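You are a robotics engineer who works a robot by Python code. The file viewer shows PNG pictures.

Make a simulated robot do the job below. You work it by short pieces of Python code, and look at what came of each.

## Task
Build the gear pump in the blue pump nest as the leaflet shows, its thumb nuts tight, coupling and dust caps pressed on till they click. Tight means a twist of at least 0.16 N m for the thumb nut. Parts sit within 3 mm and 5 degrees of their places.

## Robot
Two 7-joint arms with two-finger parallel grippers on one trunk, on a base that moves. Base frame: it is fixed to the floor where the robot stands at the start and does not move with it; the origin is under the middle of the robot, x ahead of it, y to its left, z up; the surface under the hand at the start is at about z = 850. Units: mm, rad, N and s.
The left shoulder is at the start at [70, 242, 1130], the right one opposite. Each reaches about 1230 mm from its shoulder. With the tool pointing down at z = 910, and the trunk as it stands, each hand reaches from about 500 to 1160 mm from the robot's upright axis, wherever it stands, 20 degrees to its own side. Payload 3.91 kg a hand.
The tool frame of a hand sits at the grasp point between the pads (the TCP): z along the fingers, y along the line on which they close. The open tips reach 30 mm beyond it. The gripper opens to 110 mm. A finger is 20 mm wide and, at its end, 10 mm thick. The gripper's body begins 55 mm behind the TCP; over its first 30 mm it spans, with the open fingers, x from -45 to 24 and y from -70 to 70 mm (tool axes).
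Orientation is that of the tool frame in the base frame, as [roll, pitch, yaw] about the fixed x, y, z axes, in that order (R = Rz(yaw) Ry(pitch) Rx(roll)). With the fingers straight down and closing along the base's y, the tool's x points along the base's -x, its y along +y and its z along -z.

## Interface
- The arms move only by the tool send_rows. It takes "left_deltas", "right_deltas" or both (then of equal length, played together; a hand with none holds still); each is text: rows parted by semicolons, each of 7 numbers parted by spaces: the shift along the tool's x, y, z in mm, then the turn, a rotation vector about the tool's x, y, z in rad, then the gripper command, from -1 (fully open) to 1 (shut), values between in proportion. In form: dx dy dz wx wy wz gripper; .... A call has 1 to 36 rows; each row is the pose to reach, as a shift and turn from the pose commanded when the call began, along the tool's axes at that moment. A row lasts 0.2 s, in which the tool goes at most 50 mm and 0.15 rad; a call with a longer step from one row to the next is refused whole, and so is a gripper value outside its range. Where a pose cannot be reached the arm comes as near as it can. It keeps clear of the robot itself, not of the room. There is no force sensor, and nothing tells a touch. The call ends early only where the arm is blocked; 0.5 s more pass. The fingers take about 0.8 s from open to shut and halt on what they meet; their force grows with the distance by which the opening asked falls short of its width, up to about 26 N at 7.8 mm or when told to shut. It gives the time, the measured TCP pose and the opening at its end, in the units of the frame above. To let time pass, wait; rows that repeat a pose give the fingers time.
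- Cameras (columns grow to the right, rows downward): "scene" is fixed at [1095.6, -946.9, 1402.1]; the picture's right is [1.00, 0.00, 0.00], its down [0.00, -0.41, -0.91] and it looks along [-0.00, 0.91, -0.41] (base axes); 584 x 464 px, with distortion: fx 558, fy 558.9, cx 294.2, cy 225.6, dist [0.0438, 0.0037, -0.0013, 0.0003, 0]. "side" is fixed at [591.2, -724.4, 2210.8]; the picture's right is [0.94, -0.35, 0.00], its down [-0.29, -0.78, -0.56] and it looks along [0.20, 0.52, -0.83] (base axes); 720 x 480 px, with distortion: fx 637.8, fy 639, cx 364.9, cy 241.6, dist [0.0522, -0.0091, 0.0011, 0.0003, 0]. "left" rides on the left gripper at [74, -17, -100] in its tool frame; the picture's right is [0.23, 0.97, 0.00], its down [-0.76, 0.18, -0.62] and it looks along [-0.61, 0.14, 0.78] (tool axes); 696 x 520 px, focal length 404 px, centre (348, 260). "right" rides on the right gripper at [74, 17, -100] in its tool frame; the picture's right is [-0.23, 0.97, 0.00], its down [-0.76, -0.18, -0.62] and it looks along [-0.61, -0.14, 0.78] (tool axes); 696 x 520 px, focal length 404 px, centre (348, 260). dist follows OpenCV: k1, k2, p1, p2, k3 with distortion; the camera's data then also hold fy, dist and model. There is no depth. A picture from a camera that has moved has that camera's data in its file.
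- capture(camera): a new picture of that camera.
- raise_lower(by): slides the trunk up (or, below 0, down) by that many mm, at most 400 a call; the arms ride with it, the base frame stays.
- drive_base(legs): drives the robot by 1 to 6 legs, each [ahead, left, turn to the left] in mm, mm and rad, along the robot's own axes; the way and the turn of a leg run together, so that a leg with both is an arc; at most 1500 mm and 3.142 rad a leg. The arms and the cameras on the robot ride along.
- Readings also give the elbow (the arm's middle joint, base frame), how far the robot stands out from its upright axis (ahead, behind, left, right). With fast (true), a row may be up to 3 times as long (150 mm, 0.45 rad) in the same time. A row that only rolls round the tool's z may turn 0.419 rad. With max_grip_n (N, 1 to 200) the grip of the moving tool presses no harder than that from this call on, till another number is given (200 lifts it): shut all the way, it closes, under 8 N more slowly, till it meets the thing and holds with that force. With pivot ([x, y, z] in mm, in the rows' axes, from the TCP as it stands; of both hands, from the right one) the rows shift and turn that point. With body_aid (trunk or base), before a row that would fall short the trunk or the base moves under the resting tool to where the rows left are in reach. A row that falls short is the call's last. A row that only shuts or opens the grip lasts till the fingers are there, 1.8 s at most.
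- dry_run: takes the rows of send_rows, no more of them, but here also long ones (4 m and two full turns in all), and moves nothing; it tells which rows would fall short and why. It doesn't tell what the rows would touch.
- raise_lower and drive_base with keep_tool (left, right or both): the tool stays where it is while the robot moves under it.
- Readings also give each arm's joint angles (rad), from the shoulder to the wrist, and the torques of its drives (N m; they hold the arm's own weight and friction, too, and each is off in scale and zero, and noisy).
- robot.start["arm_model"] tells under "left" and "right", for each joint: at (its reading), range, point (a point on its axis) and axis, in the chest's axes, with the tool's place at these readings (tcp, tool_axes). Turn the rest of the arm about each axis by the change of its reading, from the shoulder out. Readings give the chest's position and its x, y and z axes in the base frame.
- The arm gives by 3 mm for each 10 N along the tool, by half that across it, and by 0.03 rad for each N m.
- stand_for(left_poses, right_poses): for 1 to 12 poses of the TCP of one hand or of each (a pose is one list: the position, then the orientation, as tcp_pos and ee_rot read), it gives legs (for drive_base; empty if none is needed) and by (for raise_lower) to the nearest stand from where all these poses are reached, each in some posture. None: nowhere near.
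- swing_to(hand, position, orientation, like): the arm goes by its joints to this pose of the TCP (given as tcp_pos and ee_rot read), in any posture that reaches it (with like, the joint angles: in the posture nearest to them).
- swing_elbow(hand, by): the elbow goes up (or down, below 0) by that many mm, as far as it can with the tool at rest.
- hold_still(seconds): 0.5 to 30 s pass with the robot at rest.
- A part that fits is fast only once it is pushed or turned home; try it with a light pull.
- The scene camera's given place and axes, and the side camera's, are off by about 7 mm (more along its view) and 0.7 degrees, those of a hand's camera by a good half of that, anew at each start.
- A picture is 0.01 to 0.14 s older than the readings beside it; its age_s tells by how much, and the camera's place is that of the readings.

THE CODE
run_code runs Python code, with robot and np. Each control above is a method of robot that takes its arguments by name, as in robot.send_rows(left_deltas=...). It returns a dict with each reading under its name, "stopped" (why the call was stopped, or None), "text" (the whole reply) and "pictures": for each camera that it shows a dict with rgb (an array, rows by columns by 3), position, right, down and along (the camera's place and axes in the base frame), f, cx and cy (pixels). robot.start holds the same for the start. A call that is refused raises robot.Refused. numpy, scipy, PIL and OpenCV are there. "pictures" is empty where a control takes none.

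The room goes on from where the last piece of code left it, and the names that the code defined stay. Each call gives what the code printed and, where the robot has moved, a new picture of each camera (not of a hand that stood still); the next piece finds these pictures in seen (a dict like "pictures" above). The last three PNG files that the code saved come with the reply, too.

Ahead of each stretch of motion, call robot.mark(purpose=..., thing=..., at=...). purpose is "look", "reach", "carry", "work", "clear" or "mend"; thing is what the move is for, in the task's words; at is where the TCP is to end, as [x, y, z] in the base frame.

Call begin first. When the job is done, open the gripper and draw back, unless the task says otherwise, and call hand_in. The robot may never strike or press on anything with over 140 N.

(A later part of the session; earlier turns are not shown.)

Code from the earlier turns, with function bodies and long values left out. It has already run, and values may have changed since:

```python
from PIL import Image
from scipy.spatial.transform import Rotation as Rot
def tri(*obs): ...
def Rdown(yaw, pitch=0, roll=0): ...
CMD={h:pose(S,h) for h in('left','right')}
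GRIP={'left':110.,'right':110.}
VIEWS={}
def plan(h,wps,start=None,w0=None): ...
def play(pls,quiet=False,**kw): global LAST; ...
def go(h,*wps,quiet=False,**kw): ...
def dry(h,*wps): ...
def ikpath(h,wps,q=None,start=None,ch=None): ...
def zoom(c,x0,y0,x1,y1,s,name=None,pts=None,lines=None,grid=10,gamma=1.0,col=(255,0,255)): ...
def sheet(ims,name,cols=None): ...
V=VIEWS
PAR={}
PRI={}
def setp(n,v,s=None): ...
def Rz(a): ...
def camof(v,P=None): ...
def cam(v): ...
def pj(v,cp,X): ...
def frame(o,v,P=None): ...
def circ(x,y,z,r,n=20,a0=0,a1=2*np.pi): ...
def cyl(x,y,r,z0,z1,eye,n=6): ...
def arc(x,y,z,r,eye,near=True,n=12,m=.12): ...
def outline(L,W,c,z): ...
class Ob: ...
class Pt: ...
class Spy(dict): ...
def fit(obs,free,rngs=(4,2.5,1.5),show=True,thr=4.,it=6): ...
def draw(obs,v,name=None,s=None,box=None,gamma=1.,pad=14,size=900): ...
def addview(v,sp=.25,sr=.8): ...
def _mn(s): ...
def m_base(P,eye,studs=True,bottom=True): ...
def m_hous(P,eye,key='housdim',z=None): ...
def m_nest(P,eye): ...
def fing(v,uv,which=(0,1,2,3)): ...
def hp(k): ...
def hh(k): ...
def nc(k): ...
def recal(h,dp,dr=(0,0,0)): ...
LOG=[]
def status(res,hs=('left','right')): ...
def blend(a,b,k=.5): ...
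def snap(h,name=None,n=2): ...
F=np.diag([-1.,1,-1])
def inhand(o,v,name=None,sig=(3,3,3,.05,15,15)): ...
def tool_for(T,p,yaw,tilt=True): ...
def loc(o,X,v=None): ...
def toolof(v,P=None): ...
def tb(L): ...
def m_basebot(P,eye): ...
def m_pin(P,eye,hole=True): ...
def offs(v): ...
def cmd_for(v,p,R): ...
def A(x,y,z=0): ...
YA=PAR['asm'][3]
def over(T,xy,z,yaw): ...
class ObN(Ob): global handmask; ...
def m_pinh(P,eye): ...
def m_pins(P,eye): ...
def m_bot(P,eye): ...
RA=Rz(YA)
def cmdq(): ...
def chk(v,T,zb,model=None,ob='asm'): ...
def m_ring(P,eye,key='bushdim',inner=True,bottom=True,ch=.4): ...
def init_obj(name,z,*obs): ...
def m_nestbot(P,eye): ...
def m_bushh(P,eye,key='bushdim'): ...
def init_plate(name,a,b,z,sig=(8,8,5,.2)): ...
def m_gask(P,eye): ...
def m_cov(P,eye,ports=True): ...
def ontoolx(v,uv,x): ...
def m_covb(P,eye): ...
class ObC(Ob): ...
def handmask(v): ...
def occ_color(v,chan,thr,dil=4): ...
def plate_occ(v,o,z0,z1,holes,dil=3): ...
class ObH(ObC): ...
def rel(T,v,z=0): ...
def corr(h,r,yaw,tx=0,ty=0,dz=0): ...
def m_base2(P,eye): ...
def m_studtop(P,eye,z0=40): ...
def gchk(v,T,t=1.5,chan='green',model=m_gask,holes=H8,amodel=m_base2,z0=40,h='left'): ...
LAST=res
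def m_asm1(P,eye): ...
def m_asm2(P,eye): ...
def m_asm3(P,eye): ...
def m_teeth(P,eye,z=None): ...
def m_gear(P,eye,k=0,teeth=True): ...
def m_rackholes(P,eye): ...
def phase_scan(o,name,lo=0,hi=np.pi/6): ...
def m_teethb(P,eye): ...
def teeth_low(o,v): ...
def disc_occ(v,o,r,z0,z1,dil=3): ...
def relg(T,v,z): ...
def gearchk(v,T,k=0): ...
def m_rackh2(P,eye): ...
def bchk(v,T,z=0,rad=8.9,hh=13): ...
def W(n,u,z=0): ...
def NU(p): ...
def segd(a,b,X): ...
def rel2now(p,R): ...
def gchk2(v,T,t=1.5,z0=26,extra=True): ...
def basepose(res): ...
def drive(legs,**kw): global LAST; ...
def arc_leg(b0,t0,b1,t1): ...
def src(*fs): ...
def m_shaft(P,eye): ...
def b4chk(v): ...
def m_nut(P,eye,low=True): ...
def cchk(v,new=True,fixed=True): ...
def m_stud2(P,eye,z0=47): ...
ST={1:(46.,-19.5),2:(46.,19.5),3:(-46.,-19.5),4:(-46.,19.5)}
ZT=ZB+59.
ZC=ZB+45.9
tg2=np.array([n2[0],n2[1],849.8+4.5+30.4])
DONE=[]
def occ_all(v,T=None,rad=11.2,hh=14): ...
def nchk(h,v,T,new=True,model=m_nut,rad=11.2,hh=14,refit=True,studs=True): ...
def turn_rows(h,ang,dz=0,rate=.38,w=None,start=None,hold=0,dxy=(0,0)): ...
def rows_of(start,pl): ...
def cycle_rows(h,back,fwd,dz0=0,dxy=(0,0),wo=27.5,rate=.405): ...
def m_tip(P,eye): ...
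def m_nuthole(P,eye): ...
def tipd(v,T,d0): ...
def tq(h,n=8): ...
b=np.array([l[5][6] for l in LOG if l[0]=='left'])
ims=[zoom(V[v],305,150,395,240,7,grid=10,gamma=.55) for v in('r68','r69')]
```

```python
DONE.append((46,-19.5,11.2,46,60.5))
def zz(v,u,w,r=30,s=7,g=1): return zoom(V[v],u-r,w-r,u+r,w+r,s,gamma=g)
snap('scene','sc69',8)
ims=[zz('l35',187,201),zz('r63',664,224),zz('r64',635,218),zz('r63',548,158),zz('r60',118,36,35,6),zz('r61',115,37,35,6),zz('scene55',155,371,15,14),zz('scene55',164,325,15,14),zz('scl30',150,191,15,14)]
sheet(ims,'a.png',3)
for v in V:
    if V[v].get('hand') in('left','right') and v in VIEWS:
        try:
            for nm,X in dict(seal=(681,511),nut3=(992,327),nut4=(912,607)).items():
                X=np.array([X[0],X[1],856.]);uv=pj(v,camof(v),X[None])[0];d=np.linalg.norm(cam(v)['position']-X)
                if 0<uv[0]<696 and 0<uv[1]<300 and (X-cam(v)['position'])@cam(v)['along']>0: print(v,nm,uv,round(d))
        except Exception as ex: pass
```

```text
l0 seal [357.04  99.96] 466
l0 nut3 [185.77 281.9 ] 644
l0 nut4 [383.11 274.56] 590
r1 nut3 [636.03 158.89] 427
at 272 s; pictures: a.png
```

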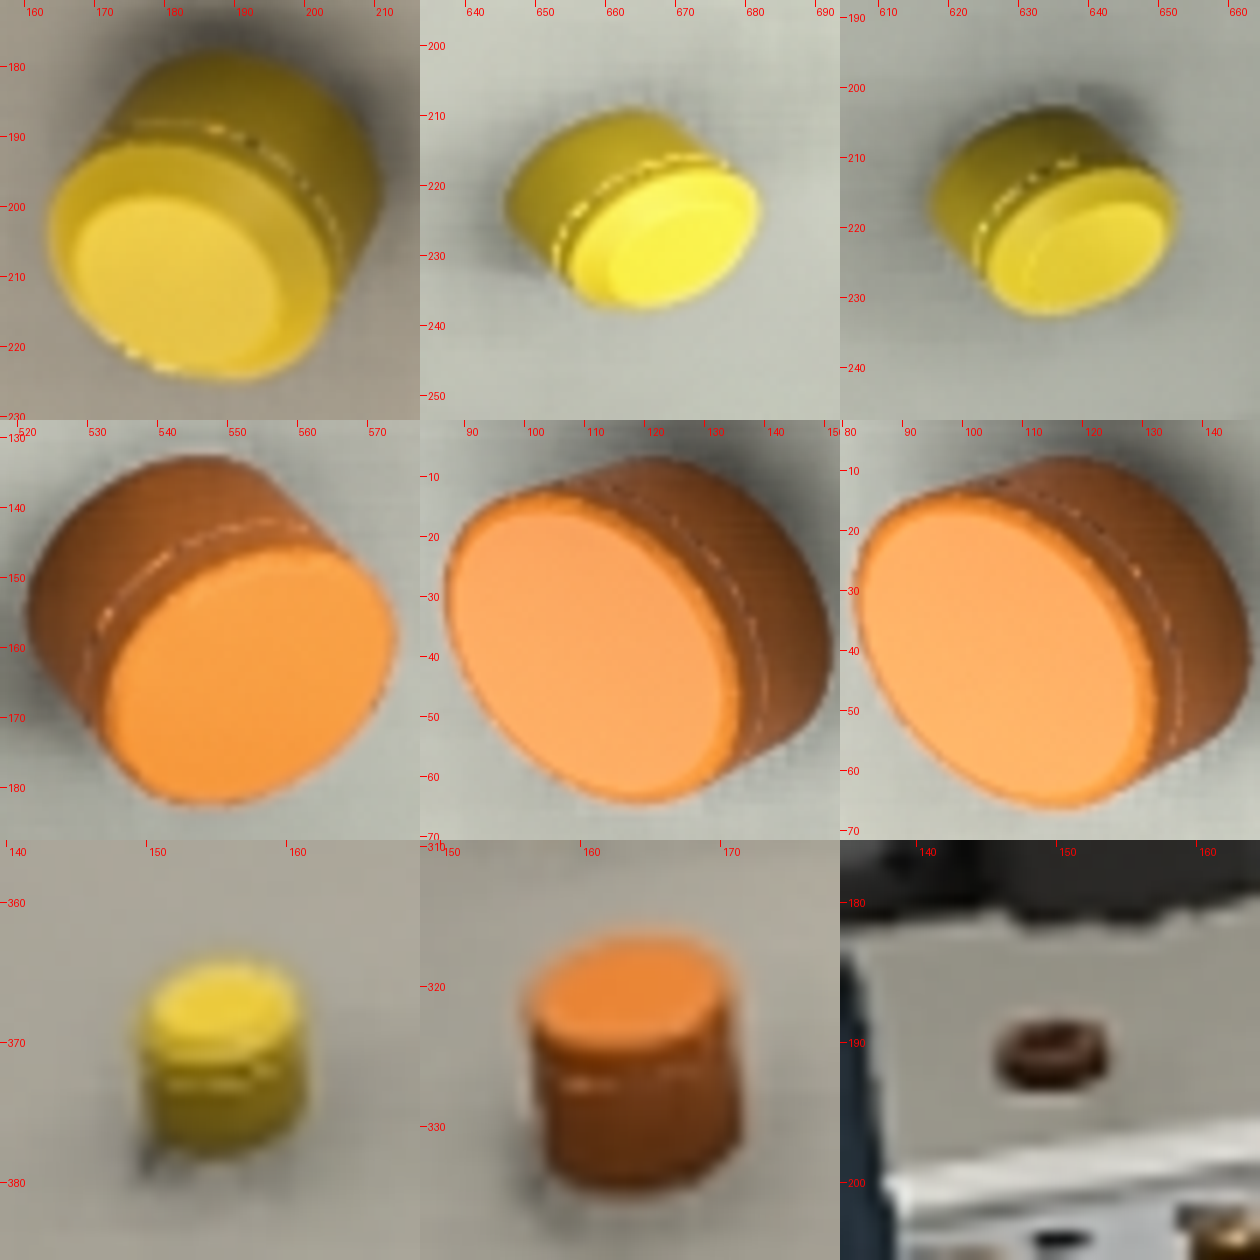

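```python
def m_cap(P,eye,top=True):
    r_,h1,r2,h2=P['capdim']
    return cyl(0,0,r_,1.5,h1-1,eye,4)+[arc(0,0,.3,r_,eye,True,10),arc(0,0,h1,r_,eye,True,10,.3)]+([circ(0,0,h2,r2,16)] if top else [])
def m_coup(P,eye):
    r_,h=P['coupdim']
    return cyl(0,0,r_,2,h-2,eye,5)+[arc(0,0,.3,r_,eye,True,12),arc(0,0,h-.7,r_,eye,False,12),arc(0,0,h-.7,r_,eye,True,12,.3)]
X1,er=tri((cam('r63'),(669.5,230)),(cam('scene55'),(155.4,367.4)));print(X1,er)
X2,er=tri((cam('l35'),(182,211)),(cam('r64'),(640.5,224)));print(X2,er)
X3,er=tri((cam('r63'),(553.5,164)),(cam('r60'),(111,38.5)),(cam('scene55'),(163.6,320.3)));print(X3,er)
setp('capdim',[8.5,X2[2]-849.8-2,6,X2[2]-849.8],[2,3,2,3]);setp('coupdim',[11.5,X3[2]-849.8],[2,3])
for n_,X in(('cap1',X1),('cap2',X2),('coup',X3)): setp(n_,[X[0],X[1],849.8,0],[5,5,1e-6,1e-6])
L=[('l35','cap2',m_cap),('r64','cap2',m_cap),('r63','cap2',m_cap),('r63','cap1',m_cap),('scene55','cap1',m_cap),('r56','cap1',m_cap),('r63','coup',m_coup),('r60','coup',m_coup),('scene55','coup',m_coup),('l34','coup',m_coup)]
e=[ObN(v,o,m) for v,o,m in L]
fit(e,['cap1','cap2','coup','capdim','coupdim'],rngs=(4,2.5,1.5))
ims=[]
for (v,o,m),e_ in zip(L,e):
    draw([e_],v,'t.png',size=330,pad=6);ims.append(Image.open('t.png').copy())
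sheet(ims,'a.png',4)
```

```text
[ 878.12 -266.77  862.29] [0.2, 0.2]
[682.12 122.7  863.51] [0.6, 0.6]
[ 867.22 -153.63  869.76] [0.5, 0.5, 0.3]
cap1 [878.103, -265.868, 849.8, 0.0] +- [0.1, 0.17, 0.0, 0.0]
cap2 [681.59, 122.008, 849.8, 0.0] +- [0.08, 0.07, 0.0, 0.0]
coup [867.086, -153.506, 849.8, 0.0] +- [0.06, 0.07, 0.0, 0.0]
capdim [8.329, 11.42, 6.184, 13.981] +- [0.06, 0.14, 0.09, 0.14]
coupdim [11.907, 20.99] +- [0.04, 0.14]
l35/cap2 n29 1.13 | r64/cap2 n40 0.14 | r63/cap2 n39 0.13 | r63/cap1 n40 0.30 | scene55/cap1 n42 0.61 | r56/cap1 n42 0.31 | r63/coup n46 0.18 | r60/coup n46 0.12 | scene55/coup n46 0.21 | l34/coup n46 0.50
at 272 s; pictures: t.png, a.png
```

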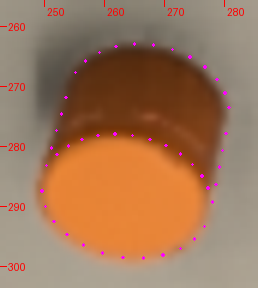

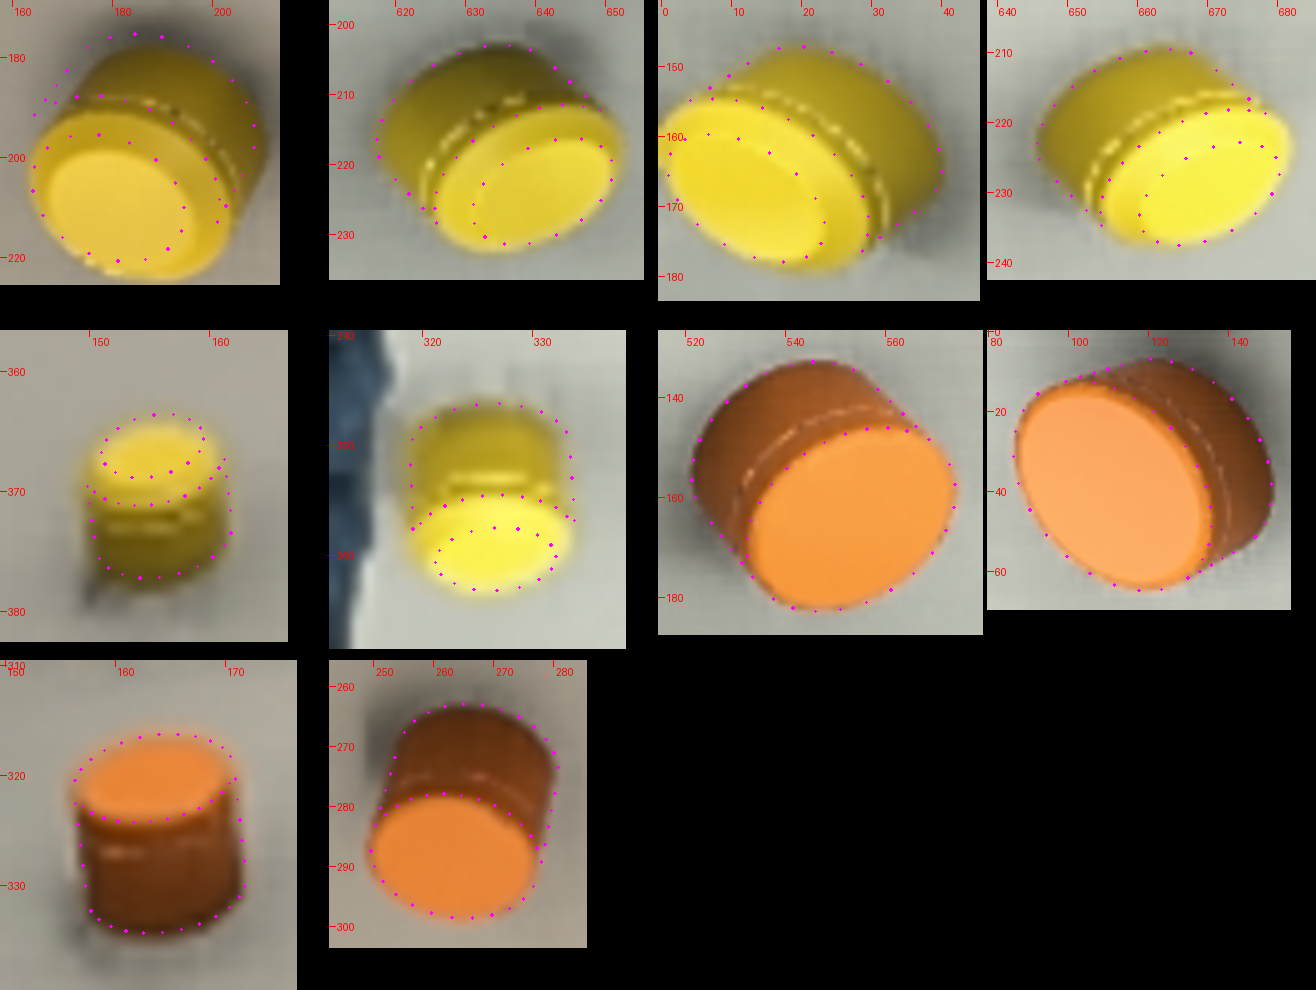

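```python
fit([Ob('l35','nut2',m_nut)],['v_l35'],rngs=(6,3,1.5));print(offs('l35')[0])
fit(e,['cap1','cap2','capdim'],rngs=(4,2.5,1.5))
p0,R0=CMD['right'];c1_=PAR['cap1'];tgc1=np.array([c1_[0],c1_[1],849.8+3+30.4]);RY2=Rdown(YA-np.pi)
wr=[dict(p=p0+[0,0,14],v=12),dict(p=p0+[2,-6,28],v=20),dict(p=p0+[16,-70,26],R=RY2,v=36),dict(p=tgc1+[-4,18,70],w=32,v=38),dict(p=tgc1+[0,0,28],v=20,hold=2)]
pr=[(p0,R0,27.5)]+plan('right',wr,w0=27.5)
wl=cmd_for('l35',tg2,Rdown(.1));wl.update(v=8,hold=1);wl['R']=CMD['left'][1]
pl=plan('left',[wl]);pl=[(CMD['left'][0],CMD['left'][1],GRIP['left'])]*(len(pr)-len(pl))+pl
d=robot.dry_run(left_deltas=rows_of(CMD['left'],pl),right_deltas=rows_of(CMD['right'],pr));print(len(pr),d['text'])
robot.mark(purpose="clear",thing="thumb nut",at=[float(x) for x in tgc1+[0,0,28]])
res=play({'right':pr[:7]},quiet=True) if False else None
res=play({'left':pl,'right':pr})
c=snap('right','r70',3)
e=[Ob('r70','cap1',m_cap)];fit(e,['v_r70'],rngs=(8,4,2,1.5));print(offs('r70')[0]);draw(e,'r70','a.png',size=500)
c=snap('left','l36',3)
e=[Ob('l36','nut2',m_nut)];fit(e,['v_l36'],rngs=(6,3,1.5));print(offs('l36')[0]);inhand('nut2','l36',name='T:nut2');print(PAR['T:nut2'])
```

```text
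v_l35 [-0.332, -1.226, -0.515, -0.426, 0.138, -0.002] +- [0.21, 0.12, 0.42, 1.48, 1.49, 1.5]
l35/nut2 n44 0.19
[-0.67 -1.59 -1.26]
cap1 [878.104, -265.661, 849.8, 0.0] +- [0.1, 0.16, 0.0, 0.0]
cap2 [681.757, 121.93, 849.8, 0.0] +- [0.06, 0.06, 0.0, 0.0]
capdim [8.283, 11.604, 6.061, 14.252] +- [0.05, 0.13, 0.08, 0.11]
l35/cap2 n44 0.28 | r64/cap2 n40 0.19 | r63/cap2 n41 0.16 | r63/cap1 n39 0.28 | scene55/cap1 n41 0.69 | r56/cap1 n41 0.33 | r63/coup n46 0.17 | r60/coup n46 0.12 | scene55/coup n46 0.21 | l34/coup n46 0.50
15 every row is in reach
left t=275.9 pos [644.9 188.  886.4] err [0.26 0.27 0.44] rot err mrad [-4.87  2.53 -2.4 ] w 38.1 q [ 1.42  0.9  -1.46  2.14  1.48 -1.61  1.33]
right t=275.9 pos [ 877.3 -266.5  910.6] err [-0.8  -0.84 -0.6 ] rot err mrad [-1.91  4.18 -2.48] w 31.7 q [ 1.82  0.74 -1.96  1.56 -1.39  1.36  1.91]
v_r70 [-0.393, 0.187, 0.27, 0.158, 0.143, 0.002] +- [0.11, 0.23, 0.51, 1.48, 1.48, 1.5]
r70/cap1 n43 0.20
[-0.8  -0.23 -0.03]
v_l36 [-0.587, -0.581, -1.181, -0.099, 0.151, -0.003] +- [0.21, 0.1, 0.36, 1.49, 1.49, 1.5]
l36/nut2 n44 0.23
[-0.46 -0.45 -0.96]
[ -0.27  -1.04 -35.2   -0.1    2.38  -1.66]
at 276 s; pictures: scene, right, left, side, a.png
```

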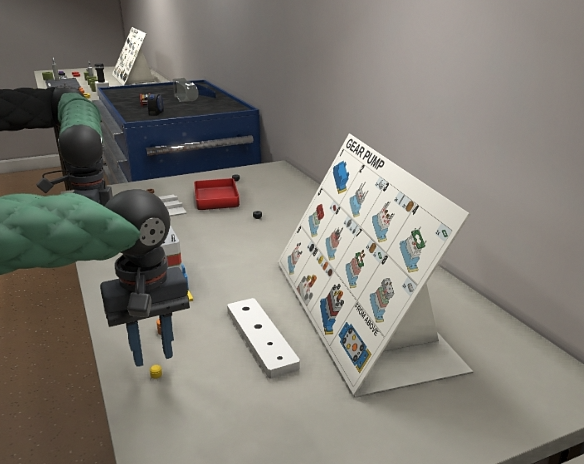

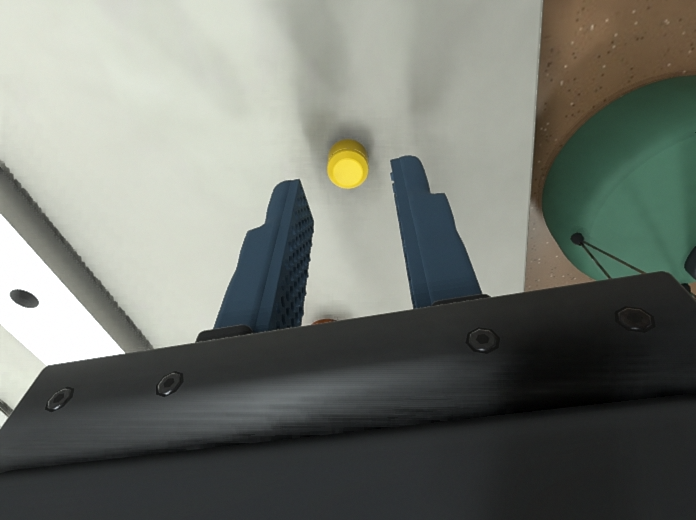

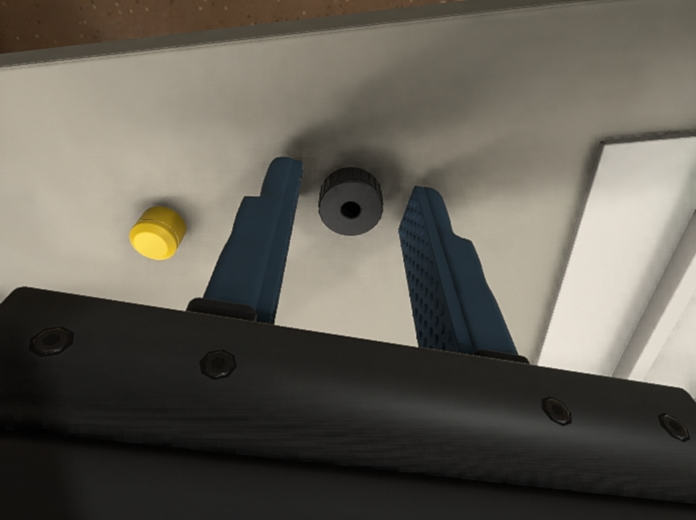

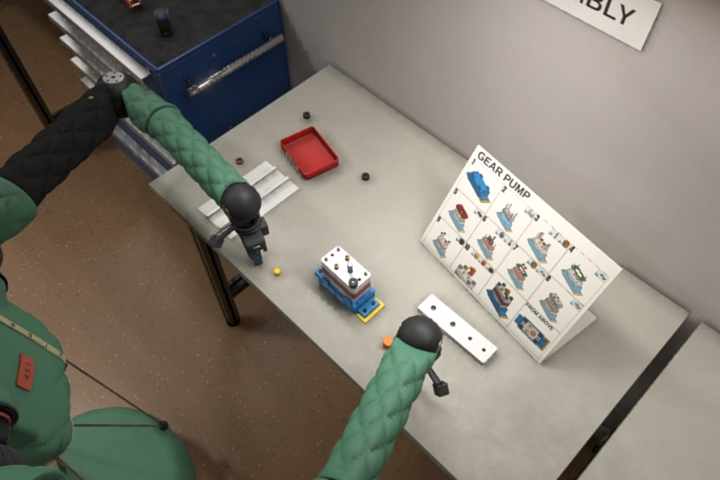

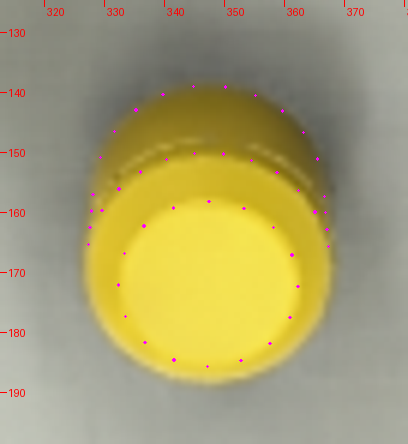

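```python
def grab_nut(h,v,o,T):
    res=go(h,dict(w=0,hold=1))
    snap(h,v,3);setp('nutg',PAR[o].copy(),(2,2,.3,1e-6));PAR['nutg'][3]=0
    e=[Ob(v,'nutg',m_nut)];fit(e,['nutg'],rngs=(5,3,1.5),show=False);inhand('nutg',v,name=T)
    a=PAR[T].copy();a[3]=0;setp(T,a,[.3,.3,.3,1e-4,8,8]);print(T,PAR[T])
def yawof(R): M=R@F;return np.arctan2(M[1,0],M[0,0])
robot.mark(purpose="reach",thing="thumb nut",at=[float(x) for x in tg2])
grab_nut('left','l37','nut2','T:nut2')
pN,RN2=tool_for('T:nut2',A(*ST[4])*[1,1,0]+[0,0,ZT+4.5],1.82,tilt=False)
p0,R0=CMD['left'];print(pN,yawof(R0))
Ry=lambda y:Rdown(y)
wl=[dict(p=p0+[0,0,14],v=12),dict(p=p0+[14,-9,75],R=Ry(.45),v=30,a=.14),dict(p=pN+[-55,36,10],R=Ry(1.5),v=34,a=.2),dict(p=pN+[-8,5,5],R=Ry(1.82),v=24,a=.2),dict(p=pN,v=10,hold=3)]
dry('left',*wl);print(ikpath('left',wl))
robot.mark(purpose="carry",thing="thumb nut",at=[float(pN[0]),float(pN[1]),float(ZC+35)])
res=go('left',*wl);cmdq()
e,r=nchk('left','l38','T:nut2');draw(e,'l38','a.png')
```

```text
left t=276.9 pos [644.9 187.9 885.9] err [ 0.26  0.17 -0.06] rot err mrad [ 3.18  4.34 -1.41] w 19.3 q [ 1.42  0.9  -1.46  2.14  1.48 -1.62  1.33]
T:nut2 [  0.53   0.12 -35.98   0.    -1.8   -2.  ]
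[ 825.83   66.7  1006.79] 0.10000000000000003
every row is in reach
[ 1.58  0.53 -1.42  1.61  1.58 -1.72  2.9 ]
Traceback (most recent call last):
  File "code132", line 16, in <module>
    res=go('left',*wl);cmdq()
  File "code5", line 59, in go
    def go(h,*wps,quiet=False,**kw): return play({h:plan(h,list(wps))},quiet=quiet,**kw)
                                            ~~~~^^^^^^^^^^^^^^^^^^^^^^^^^^^^^^^^^^^^^^^^
  File "code5", line 52, in play
    res=robot.send_rows(**args,**kw);LAST=res
Refused: row 5 steps farther than a row can; nothing moved
at 277 s; pictures: scene, left, side
```

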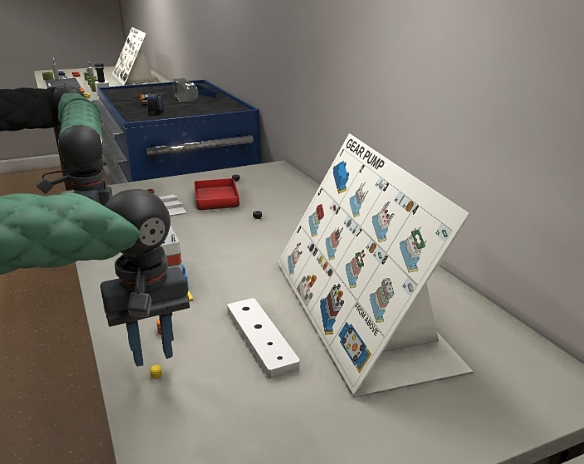

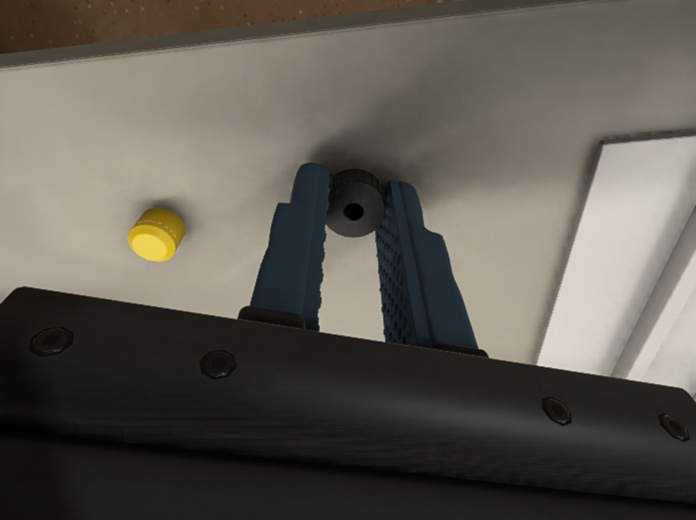

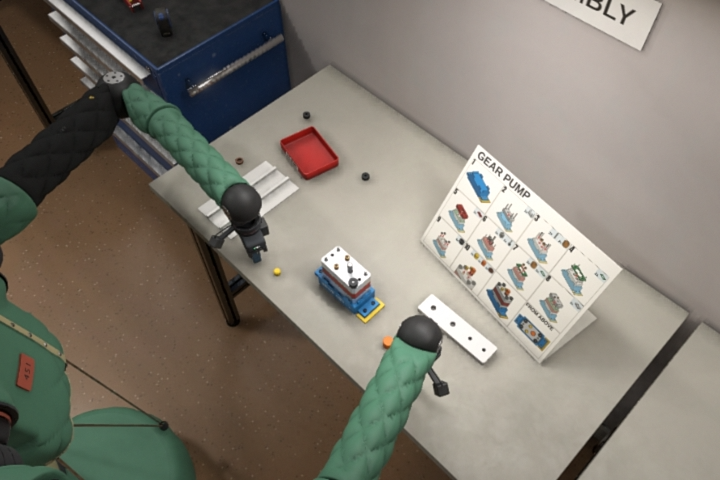

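```python
setp('T:nut2',[.2,.1,-35.4,0,0,-2],[1,1,.4,1e-4,5,5]);fit([Ob('l37','T:nut2',m_nut)],['T:nut2'],rngs=(3,2,1.5))
setp('T:nut2',PAR['T:nut2'].copy(),[.3,.3,.3,1e-4,8,8])
pN,RN2=tool_for('T:nut2',A(*ST[4])*[1,1,0]+[0,0,ZT+4.5],1.82,tilt=False)
wl=[dict(p=p0+[0,0,14],v=12),dict(p=p0+[14,-9,75],R=Ry(.48),v=30,a=.145),dict(p=pN+[-50,33,10],R=Ry(1.42),v=34,a=.145),dict(p=pN+[-8,5,5],R=Ry(1.82),v=24,a=.145),dict(p=pN,v=10,hold=3)]
res=go('left',*wl);cmdq()
e,r=nchk('left','l38','T:nut2');draw(e,'l38','a.png')
```

```text
T:nut2 [0.164, 0.02, -35.213, -0.0, 0.147, -2.738] +- [0.21, 0.15, 0.35, 0.0, 4.95, 4.89]
l37/T:nut2 n24 0.25
left t=281.4 pos [ 825.2   66.5 1004.7] err [-0.45 -0.52 -1.33] rot err mrad [ 2.82 -2.99 -3.41] w 19.3 q [ 1.57  0.54 -1.41  1.64  1.57 -1.72  2.92]
torques [39.21  4.21 19.08  0.96  0.16 -0.23  0.11] [52.51  0.66 20.93  0.19  0.2  -0.07  0.03]
T:nut2 [  0.17   0.03 -35.13  -0.     0.02  -4.14]
Traceback (most recent call last):
  File "code133", line 7, in <module>
    e,r=nchk('left','l38','T:nut2');draw(e,'l38','a.png')
        ~~~~^^^^^^^^^^^^^^^^^^^^^^^
  File "code116", line 16, in nchk
    fit(e,['v_'+v],rngs=(6,3,2,1.5),show=True)
    ~~~^^^^^^^^^^^^^^^^^^^^^^^^^^^^^^^^^^^^^^^
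ValueError: need at least one array to concatenate
at 281 s; pictures: scene, left, side
```

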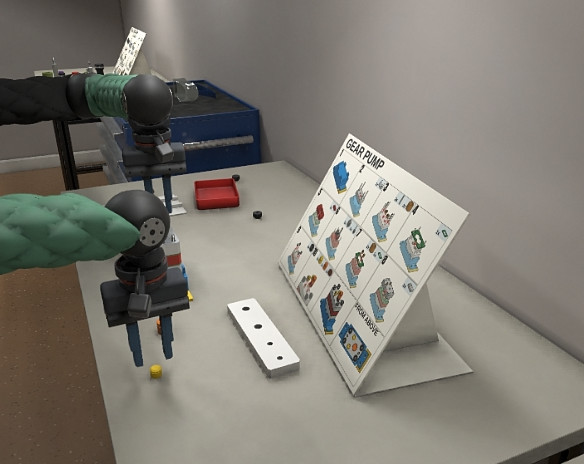

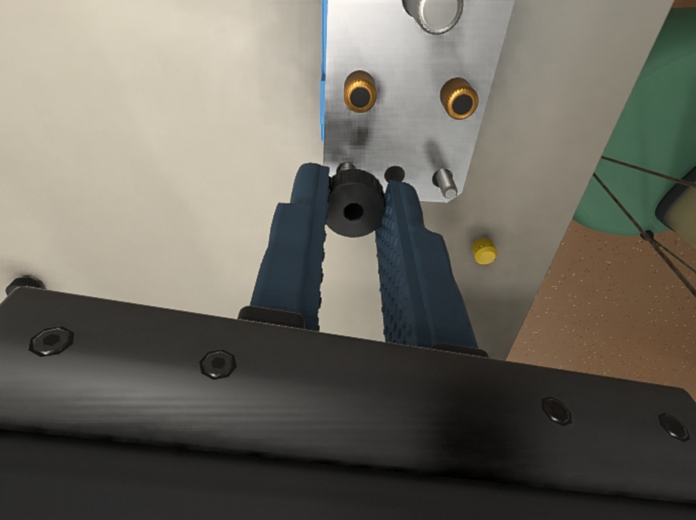

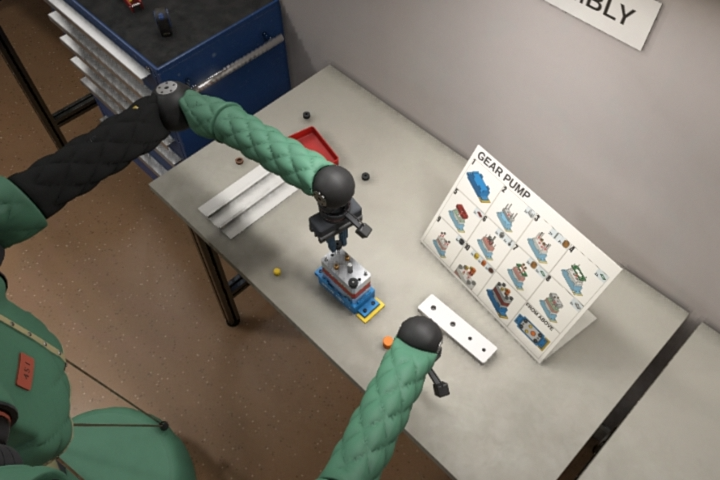

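```python
def m_covall(P,eye): return m_cov(P,eye)+m_covb(P,eye)
def nchk(h,v,T,new=True,model=m_nut,rad=11.2,hh=14,refit=True,studs=True,show=True):
    if new: snap(h,v,3)
    V[v].pop('occ',None)
    e0=[Ob(v,T,model)] if T else []
    if T and refit: fit(e0,[T],rngs=(3,2,1.5),show=False);print(T,PAR[T])
    V[v]['occ']=occ_all(v,T,rad,hh)
    e=[Ob(v,'c1',m_covall)]+([Ob(v,'asm',m_stud2)] if studs else [])
    fit(e,['v_'+v],rngs=(6,3,2,1.5),show=show)
    if not T: print('off',offs(v)[0]);return e,None
    p,R=frame(T,v);r=loc('asm',p)-[0,0,PAR['basedim'][0]];M=RA.T@R
    print(v,T,'in asm',r,'tilt',M[:2,2]*1000,'off',offs(v)[0]);return e+e0,r
e,r=nchk('left','l38','T:nut2',False);draw(e,'l38','a.png',box=(290,0,530,250),s=4)
```

```text
T:nut2 [  0.17   0.03 -35.13  -0.     0.02  -4.14]
v_l38 [-1.062, -0.868, -0.276, 0.026, 0.055, 2.904] +- [0.11, 0.1, 0.23, 1.45, 1.45, 1.27]
l38/c1 n88 0.49 | l38/asm n15 1.09
l38 T:nut2 in asm [-45.54  17.92  62.72] tilt [ 4.78 -2.62] off [-1.28 -1.13 -0.94]
at 281 s; pictures: a.png
```

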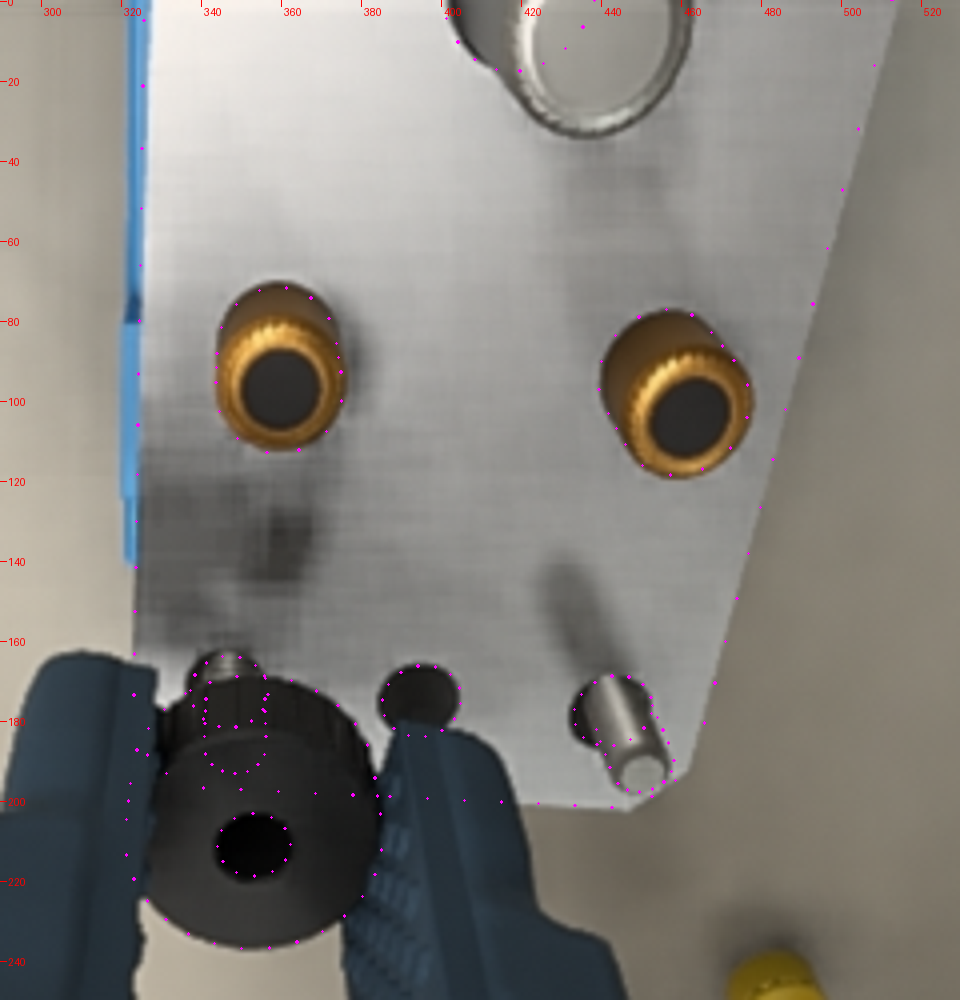

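```python
old=PAR['c1'].copy();setp('c1',old,[.7,.7,.2,.01])
snap('side','sd38',8)
V['r68']['occ']=disc_occ('r68','T:nut1',11.2,0,14)
e=[Ob('l38','c1',m_covall),Ob('l38','asm',m_stud2),Ob('r68','c1',m_covall),Ob('r68','asm',m_stud2),Ob('r68','nest',m_nest)]
fit(e[:4],['c1','v_l38','v_r68'],rngs=(3,2,1.5));print(loc('asm',PAR['c1'][:3])-[0,0,PAR['basedim'][0]],1000*(PAR['c1'][3]-YA))
p,R=frame('T:nut2','l38');r=loc('asm',p)-[0,0,PAR['basedim'][0]];print(r,offs('l38')[0])
draw(e[:2],'l38','a.png',box=(290,0,530,250),s=4)
draw(e[2:],'r68','b.png',box=(170,0,430,350),s=3)
```

```text
c1 [828.104, 18.362, 953.442, -1.166] +- [0.1, 0.15, 0.17, 0.0]
v_l38 [0.155, -0.031, -0.298, 0.138, -0.048, -0.586] +- [0.15, 0.17, 0.24, 1.44, 1.45, 1.27]
v_r68 [-0.281, 0.292, 0.32, -0.755, -0.507, 2.328] +- [0.1, 0.18, 0.26, 1.36, 1.44, 1.24]
l38/c1 n88 0.32 | l38/asm n10 0.85 | r68/c1 n84 0.17 | r68/asm n14 0.18
[-0.57  1.48 46.19] -24.09307811037875
[-45.8   19.39  62.69] [-0.07 -0.29 -0.96]
at 281 s; pictures: a.png, b.png
```

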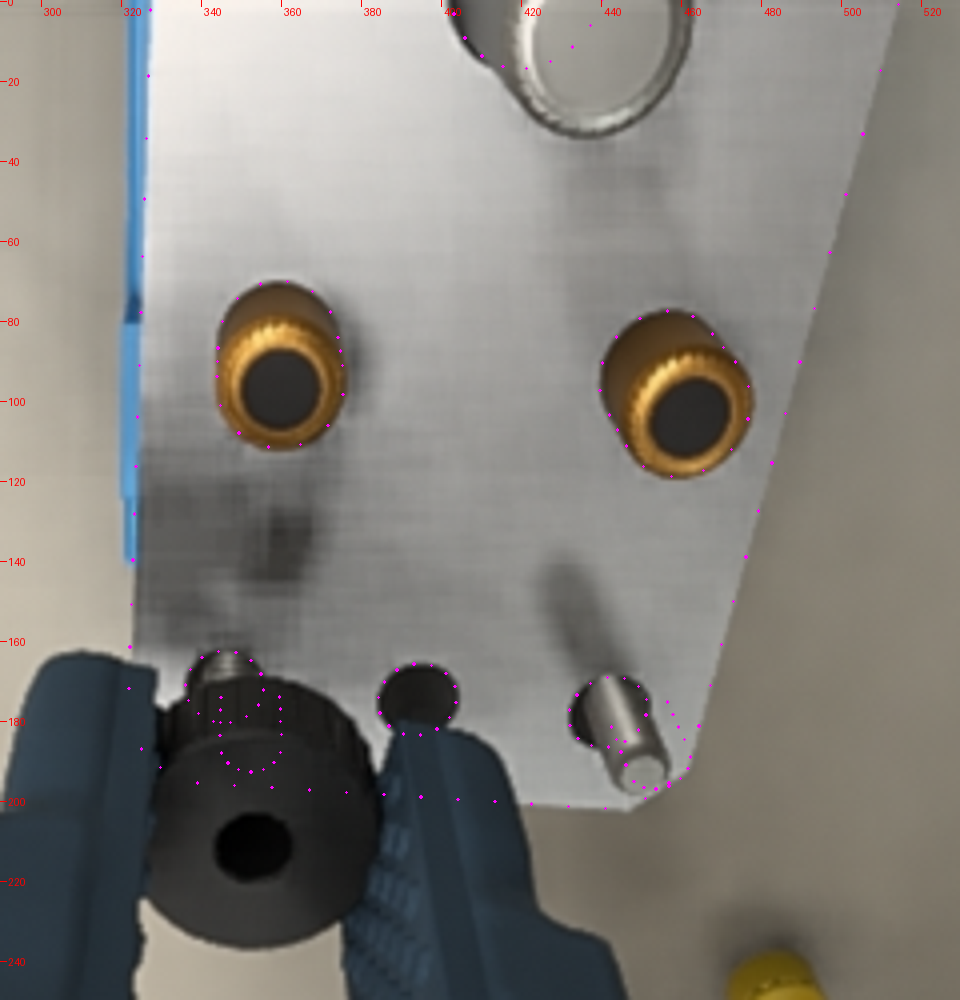

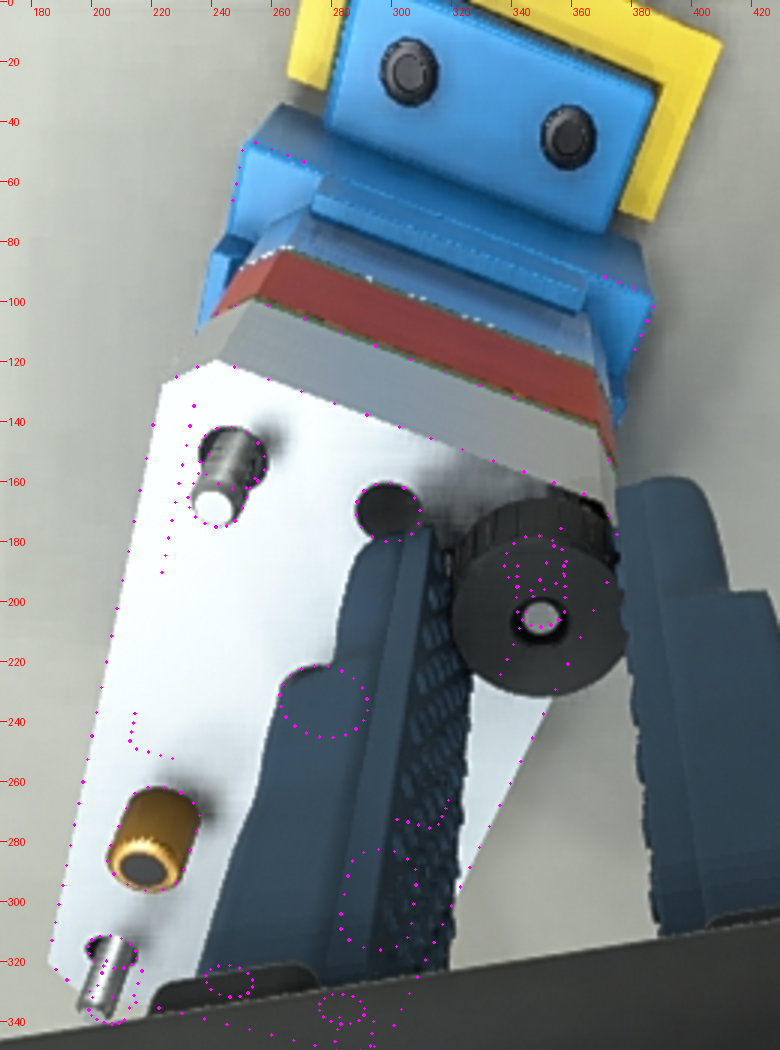

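```python
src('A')
ASM0=PAR['asm'].copy();print(ASM0,PAR['nest'],PRI['asm'])
a=ASM0.copy();a[:2]+=(RA@[0,1,0])[:2];a[3]-=.022
setp('asm',a,[1.5,1.5,1e-3,.02]);setp('c1',PAR['c1'].copy(),[1.5,1.5,.2,.02])
V['r69']['occ']=disc_occ('r69','T:nut1',11.2,0,14)
e=[Ob('l38','c1',m_covall),Ob('l38','asm',m_stud2),Ob('r68','c1',m_covall),Ob('r68','asm',m_stud2),Ob('r69','c1',m_covall),Ob('r69','asm',m_stud2),ObN('sd38','c1',m_cov)]
fit(e,['c1','asm','v_l38','v_r68','v_r69'],rngs=(3,2,1.5))
print('asm',PAR['asm']-ASM0,'in nest',loc('nest',PAR['asm'][:3]),1000*(PAR['asm'][3]-PAR['nest'][3]))
print(loc('asm',PAR['c1'][:3])-[0,0,PAR['basedim'][0]],1000*(PAR['c1'][3]-PAR['asm'][3]))
p,R=frame('T:nut2','l38');r=loc('asm',p)-[0,0,PAR['basedim'][0]];print(r,offs('l38')[0])
draw(e[:2],'l38','a.png',box=(290,0,530,250),s=4)
draw(e[2:4],'r68','b.png',box=(170,0,430,350),s=3)
```

```text
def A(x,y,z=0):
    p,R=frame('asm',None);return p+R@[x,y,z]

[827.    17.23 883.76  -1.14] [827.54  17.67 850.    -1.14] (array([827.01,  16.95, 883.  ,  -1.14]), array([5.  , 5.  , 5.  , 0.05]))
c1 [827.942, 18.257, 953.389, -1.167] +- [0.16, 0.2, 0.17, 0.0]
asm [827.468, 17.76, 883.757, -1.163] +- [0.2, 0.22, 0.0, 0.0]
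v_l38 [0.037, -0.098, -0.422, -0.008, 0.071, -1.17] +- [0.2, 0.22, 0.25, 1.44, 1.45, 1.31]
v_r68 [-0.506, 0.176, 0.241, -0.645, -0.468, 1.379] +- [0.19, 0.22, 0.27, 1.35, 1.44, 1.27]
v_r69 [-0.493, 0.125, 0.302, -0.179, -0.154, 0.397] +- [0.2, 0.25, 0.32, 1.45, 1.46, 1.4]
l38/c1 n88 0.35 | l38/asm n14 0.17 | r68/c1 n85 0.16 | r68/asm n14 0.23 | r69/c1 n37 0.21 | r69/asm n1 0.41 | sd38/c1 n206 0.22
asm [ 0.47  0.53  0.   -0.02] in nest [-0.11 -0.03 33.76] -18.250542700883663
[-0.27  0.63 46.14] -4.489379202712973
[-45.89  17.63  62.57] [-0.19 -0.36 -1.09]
at 281 s; pictures: a.png, b.png
```

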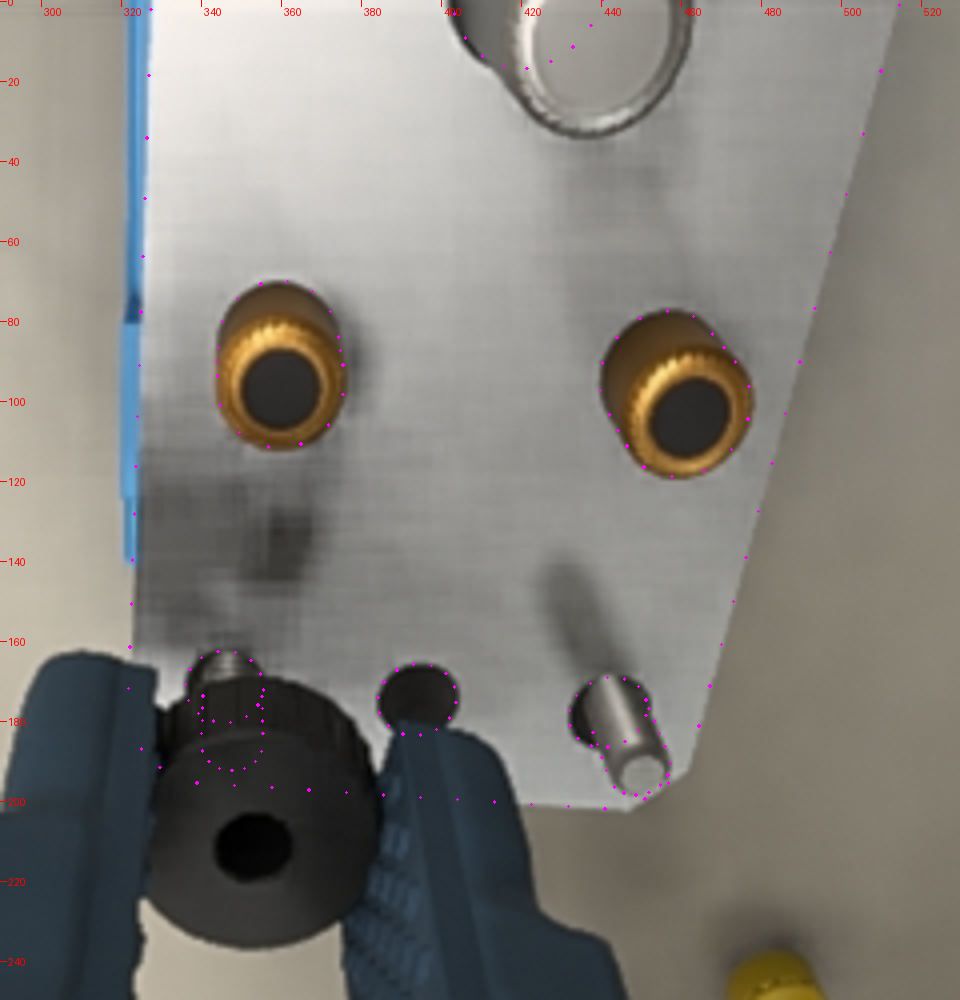

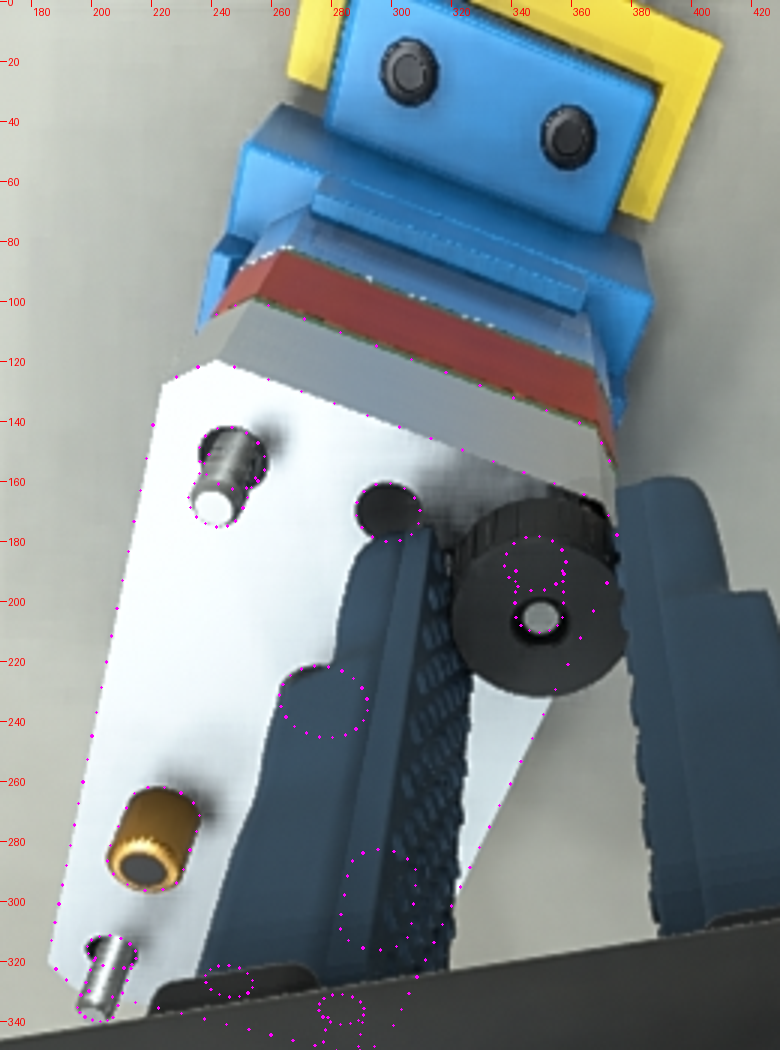

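```python
YA=float(PAR['asm'][3]);RA=Rz(YA)
p0,R0=CMD['left']
pa=p0+RA@[-.1,1.65,-1]
res=go('left',dict(p=pa,n=1.5),dict(p=pa,n=1),dict(p=pa+[0,0,-5.6],v=2,hold=2));cmdq()
e,r=nchk('left','l39','T:nut2');draw(e,'l39','a.png',box=(290,40,530,270),s=4)
```

```text
left t=283.3 pos [825.3  69.  998.4] err [-1.82  1.23 -1.03] rot err mrad [ 2.82 -2.99 -3.41] w 19.3 q [ 1.56  0.54 -1.41  1.64  1.56 -1.72  2.91]
torques [52.51  0.66 20.93  0.19  0.2  -0.07  0.03] [52.8   1.53 20.77  0.12  0.21 -0.12  0.06]
T:nut2 [  0.18   0.05 -35.13  -0.    -0.1   -4.15]
v_l39 [0.25, -0.323, -0.04, -0.011, 0.123, -0.701] +- [0.1, 0.09, 0.2, 1.44, 1.45, 1.15]
l39/c1 n86 0.35 | l39/asm n14 0.21
l39 T:nut2 in asm [-46.78  19.07  56.5 ] tilt [ 4.81 -2.58] off [-0.66  0.29 -0.55]
at 283 s; pictures: scene, left, side, a.png
```

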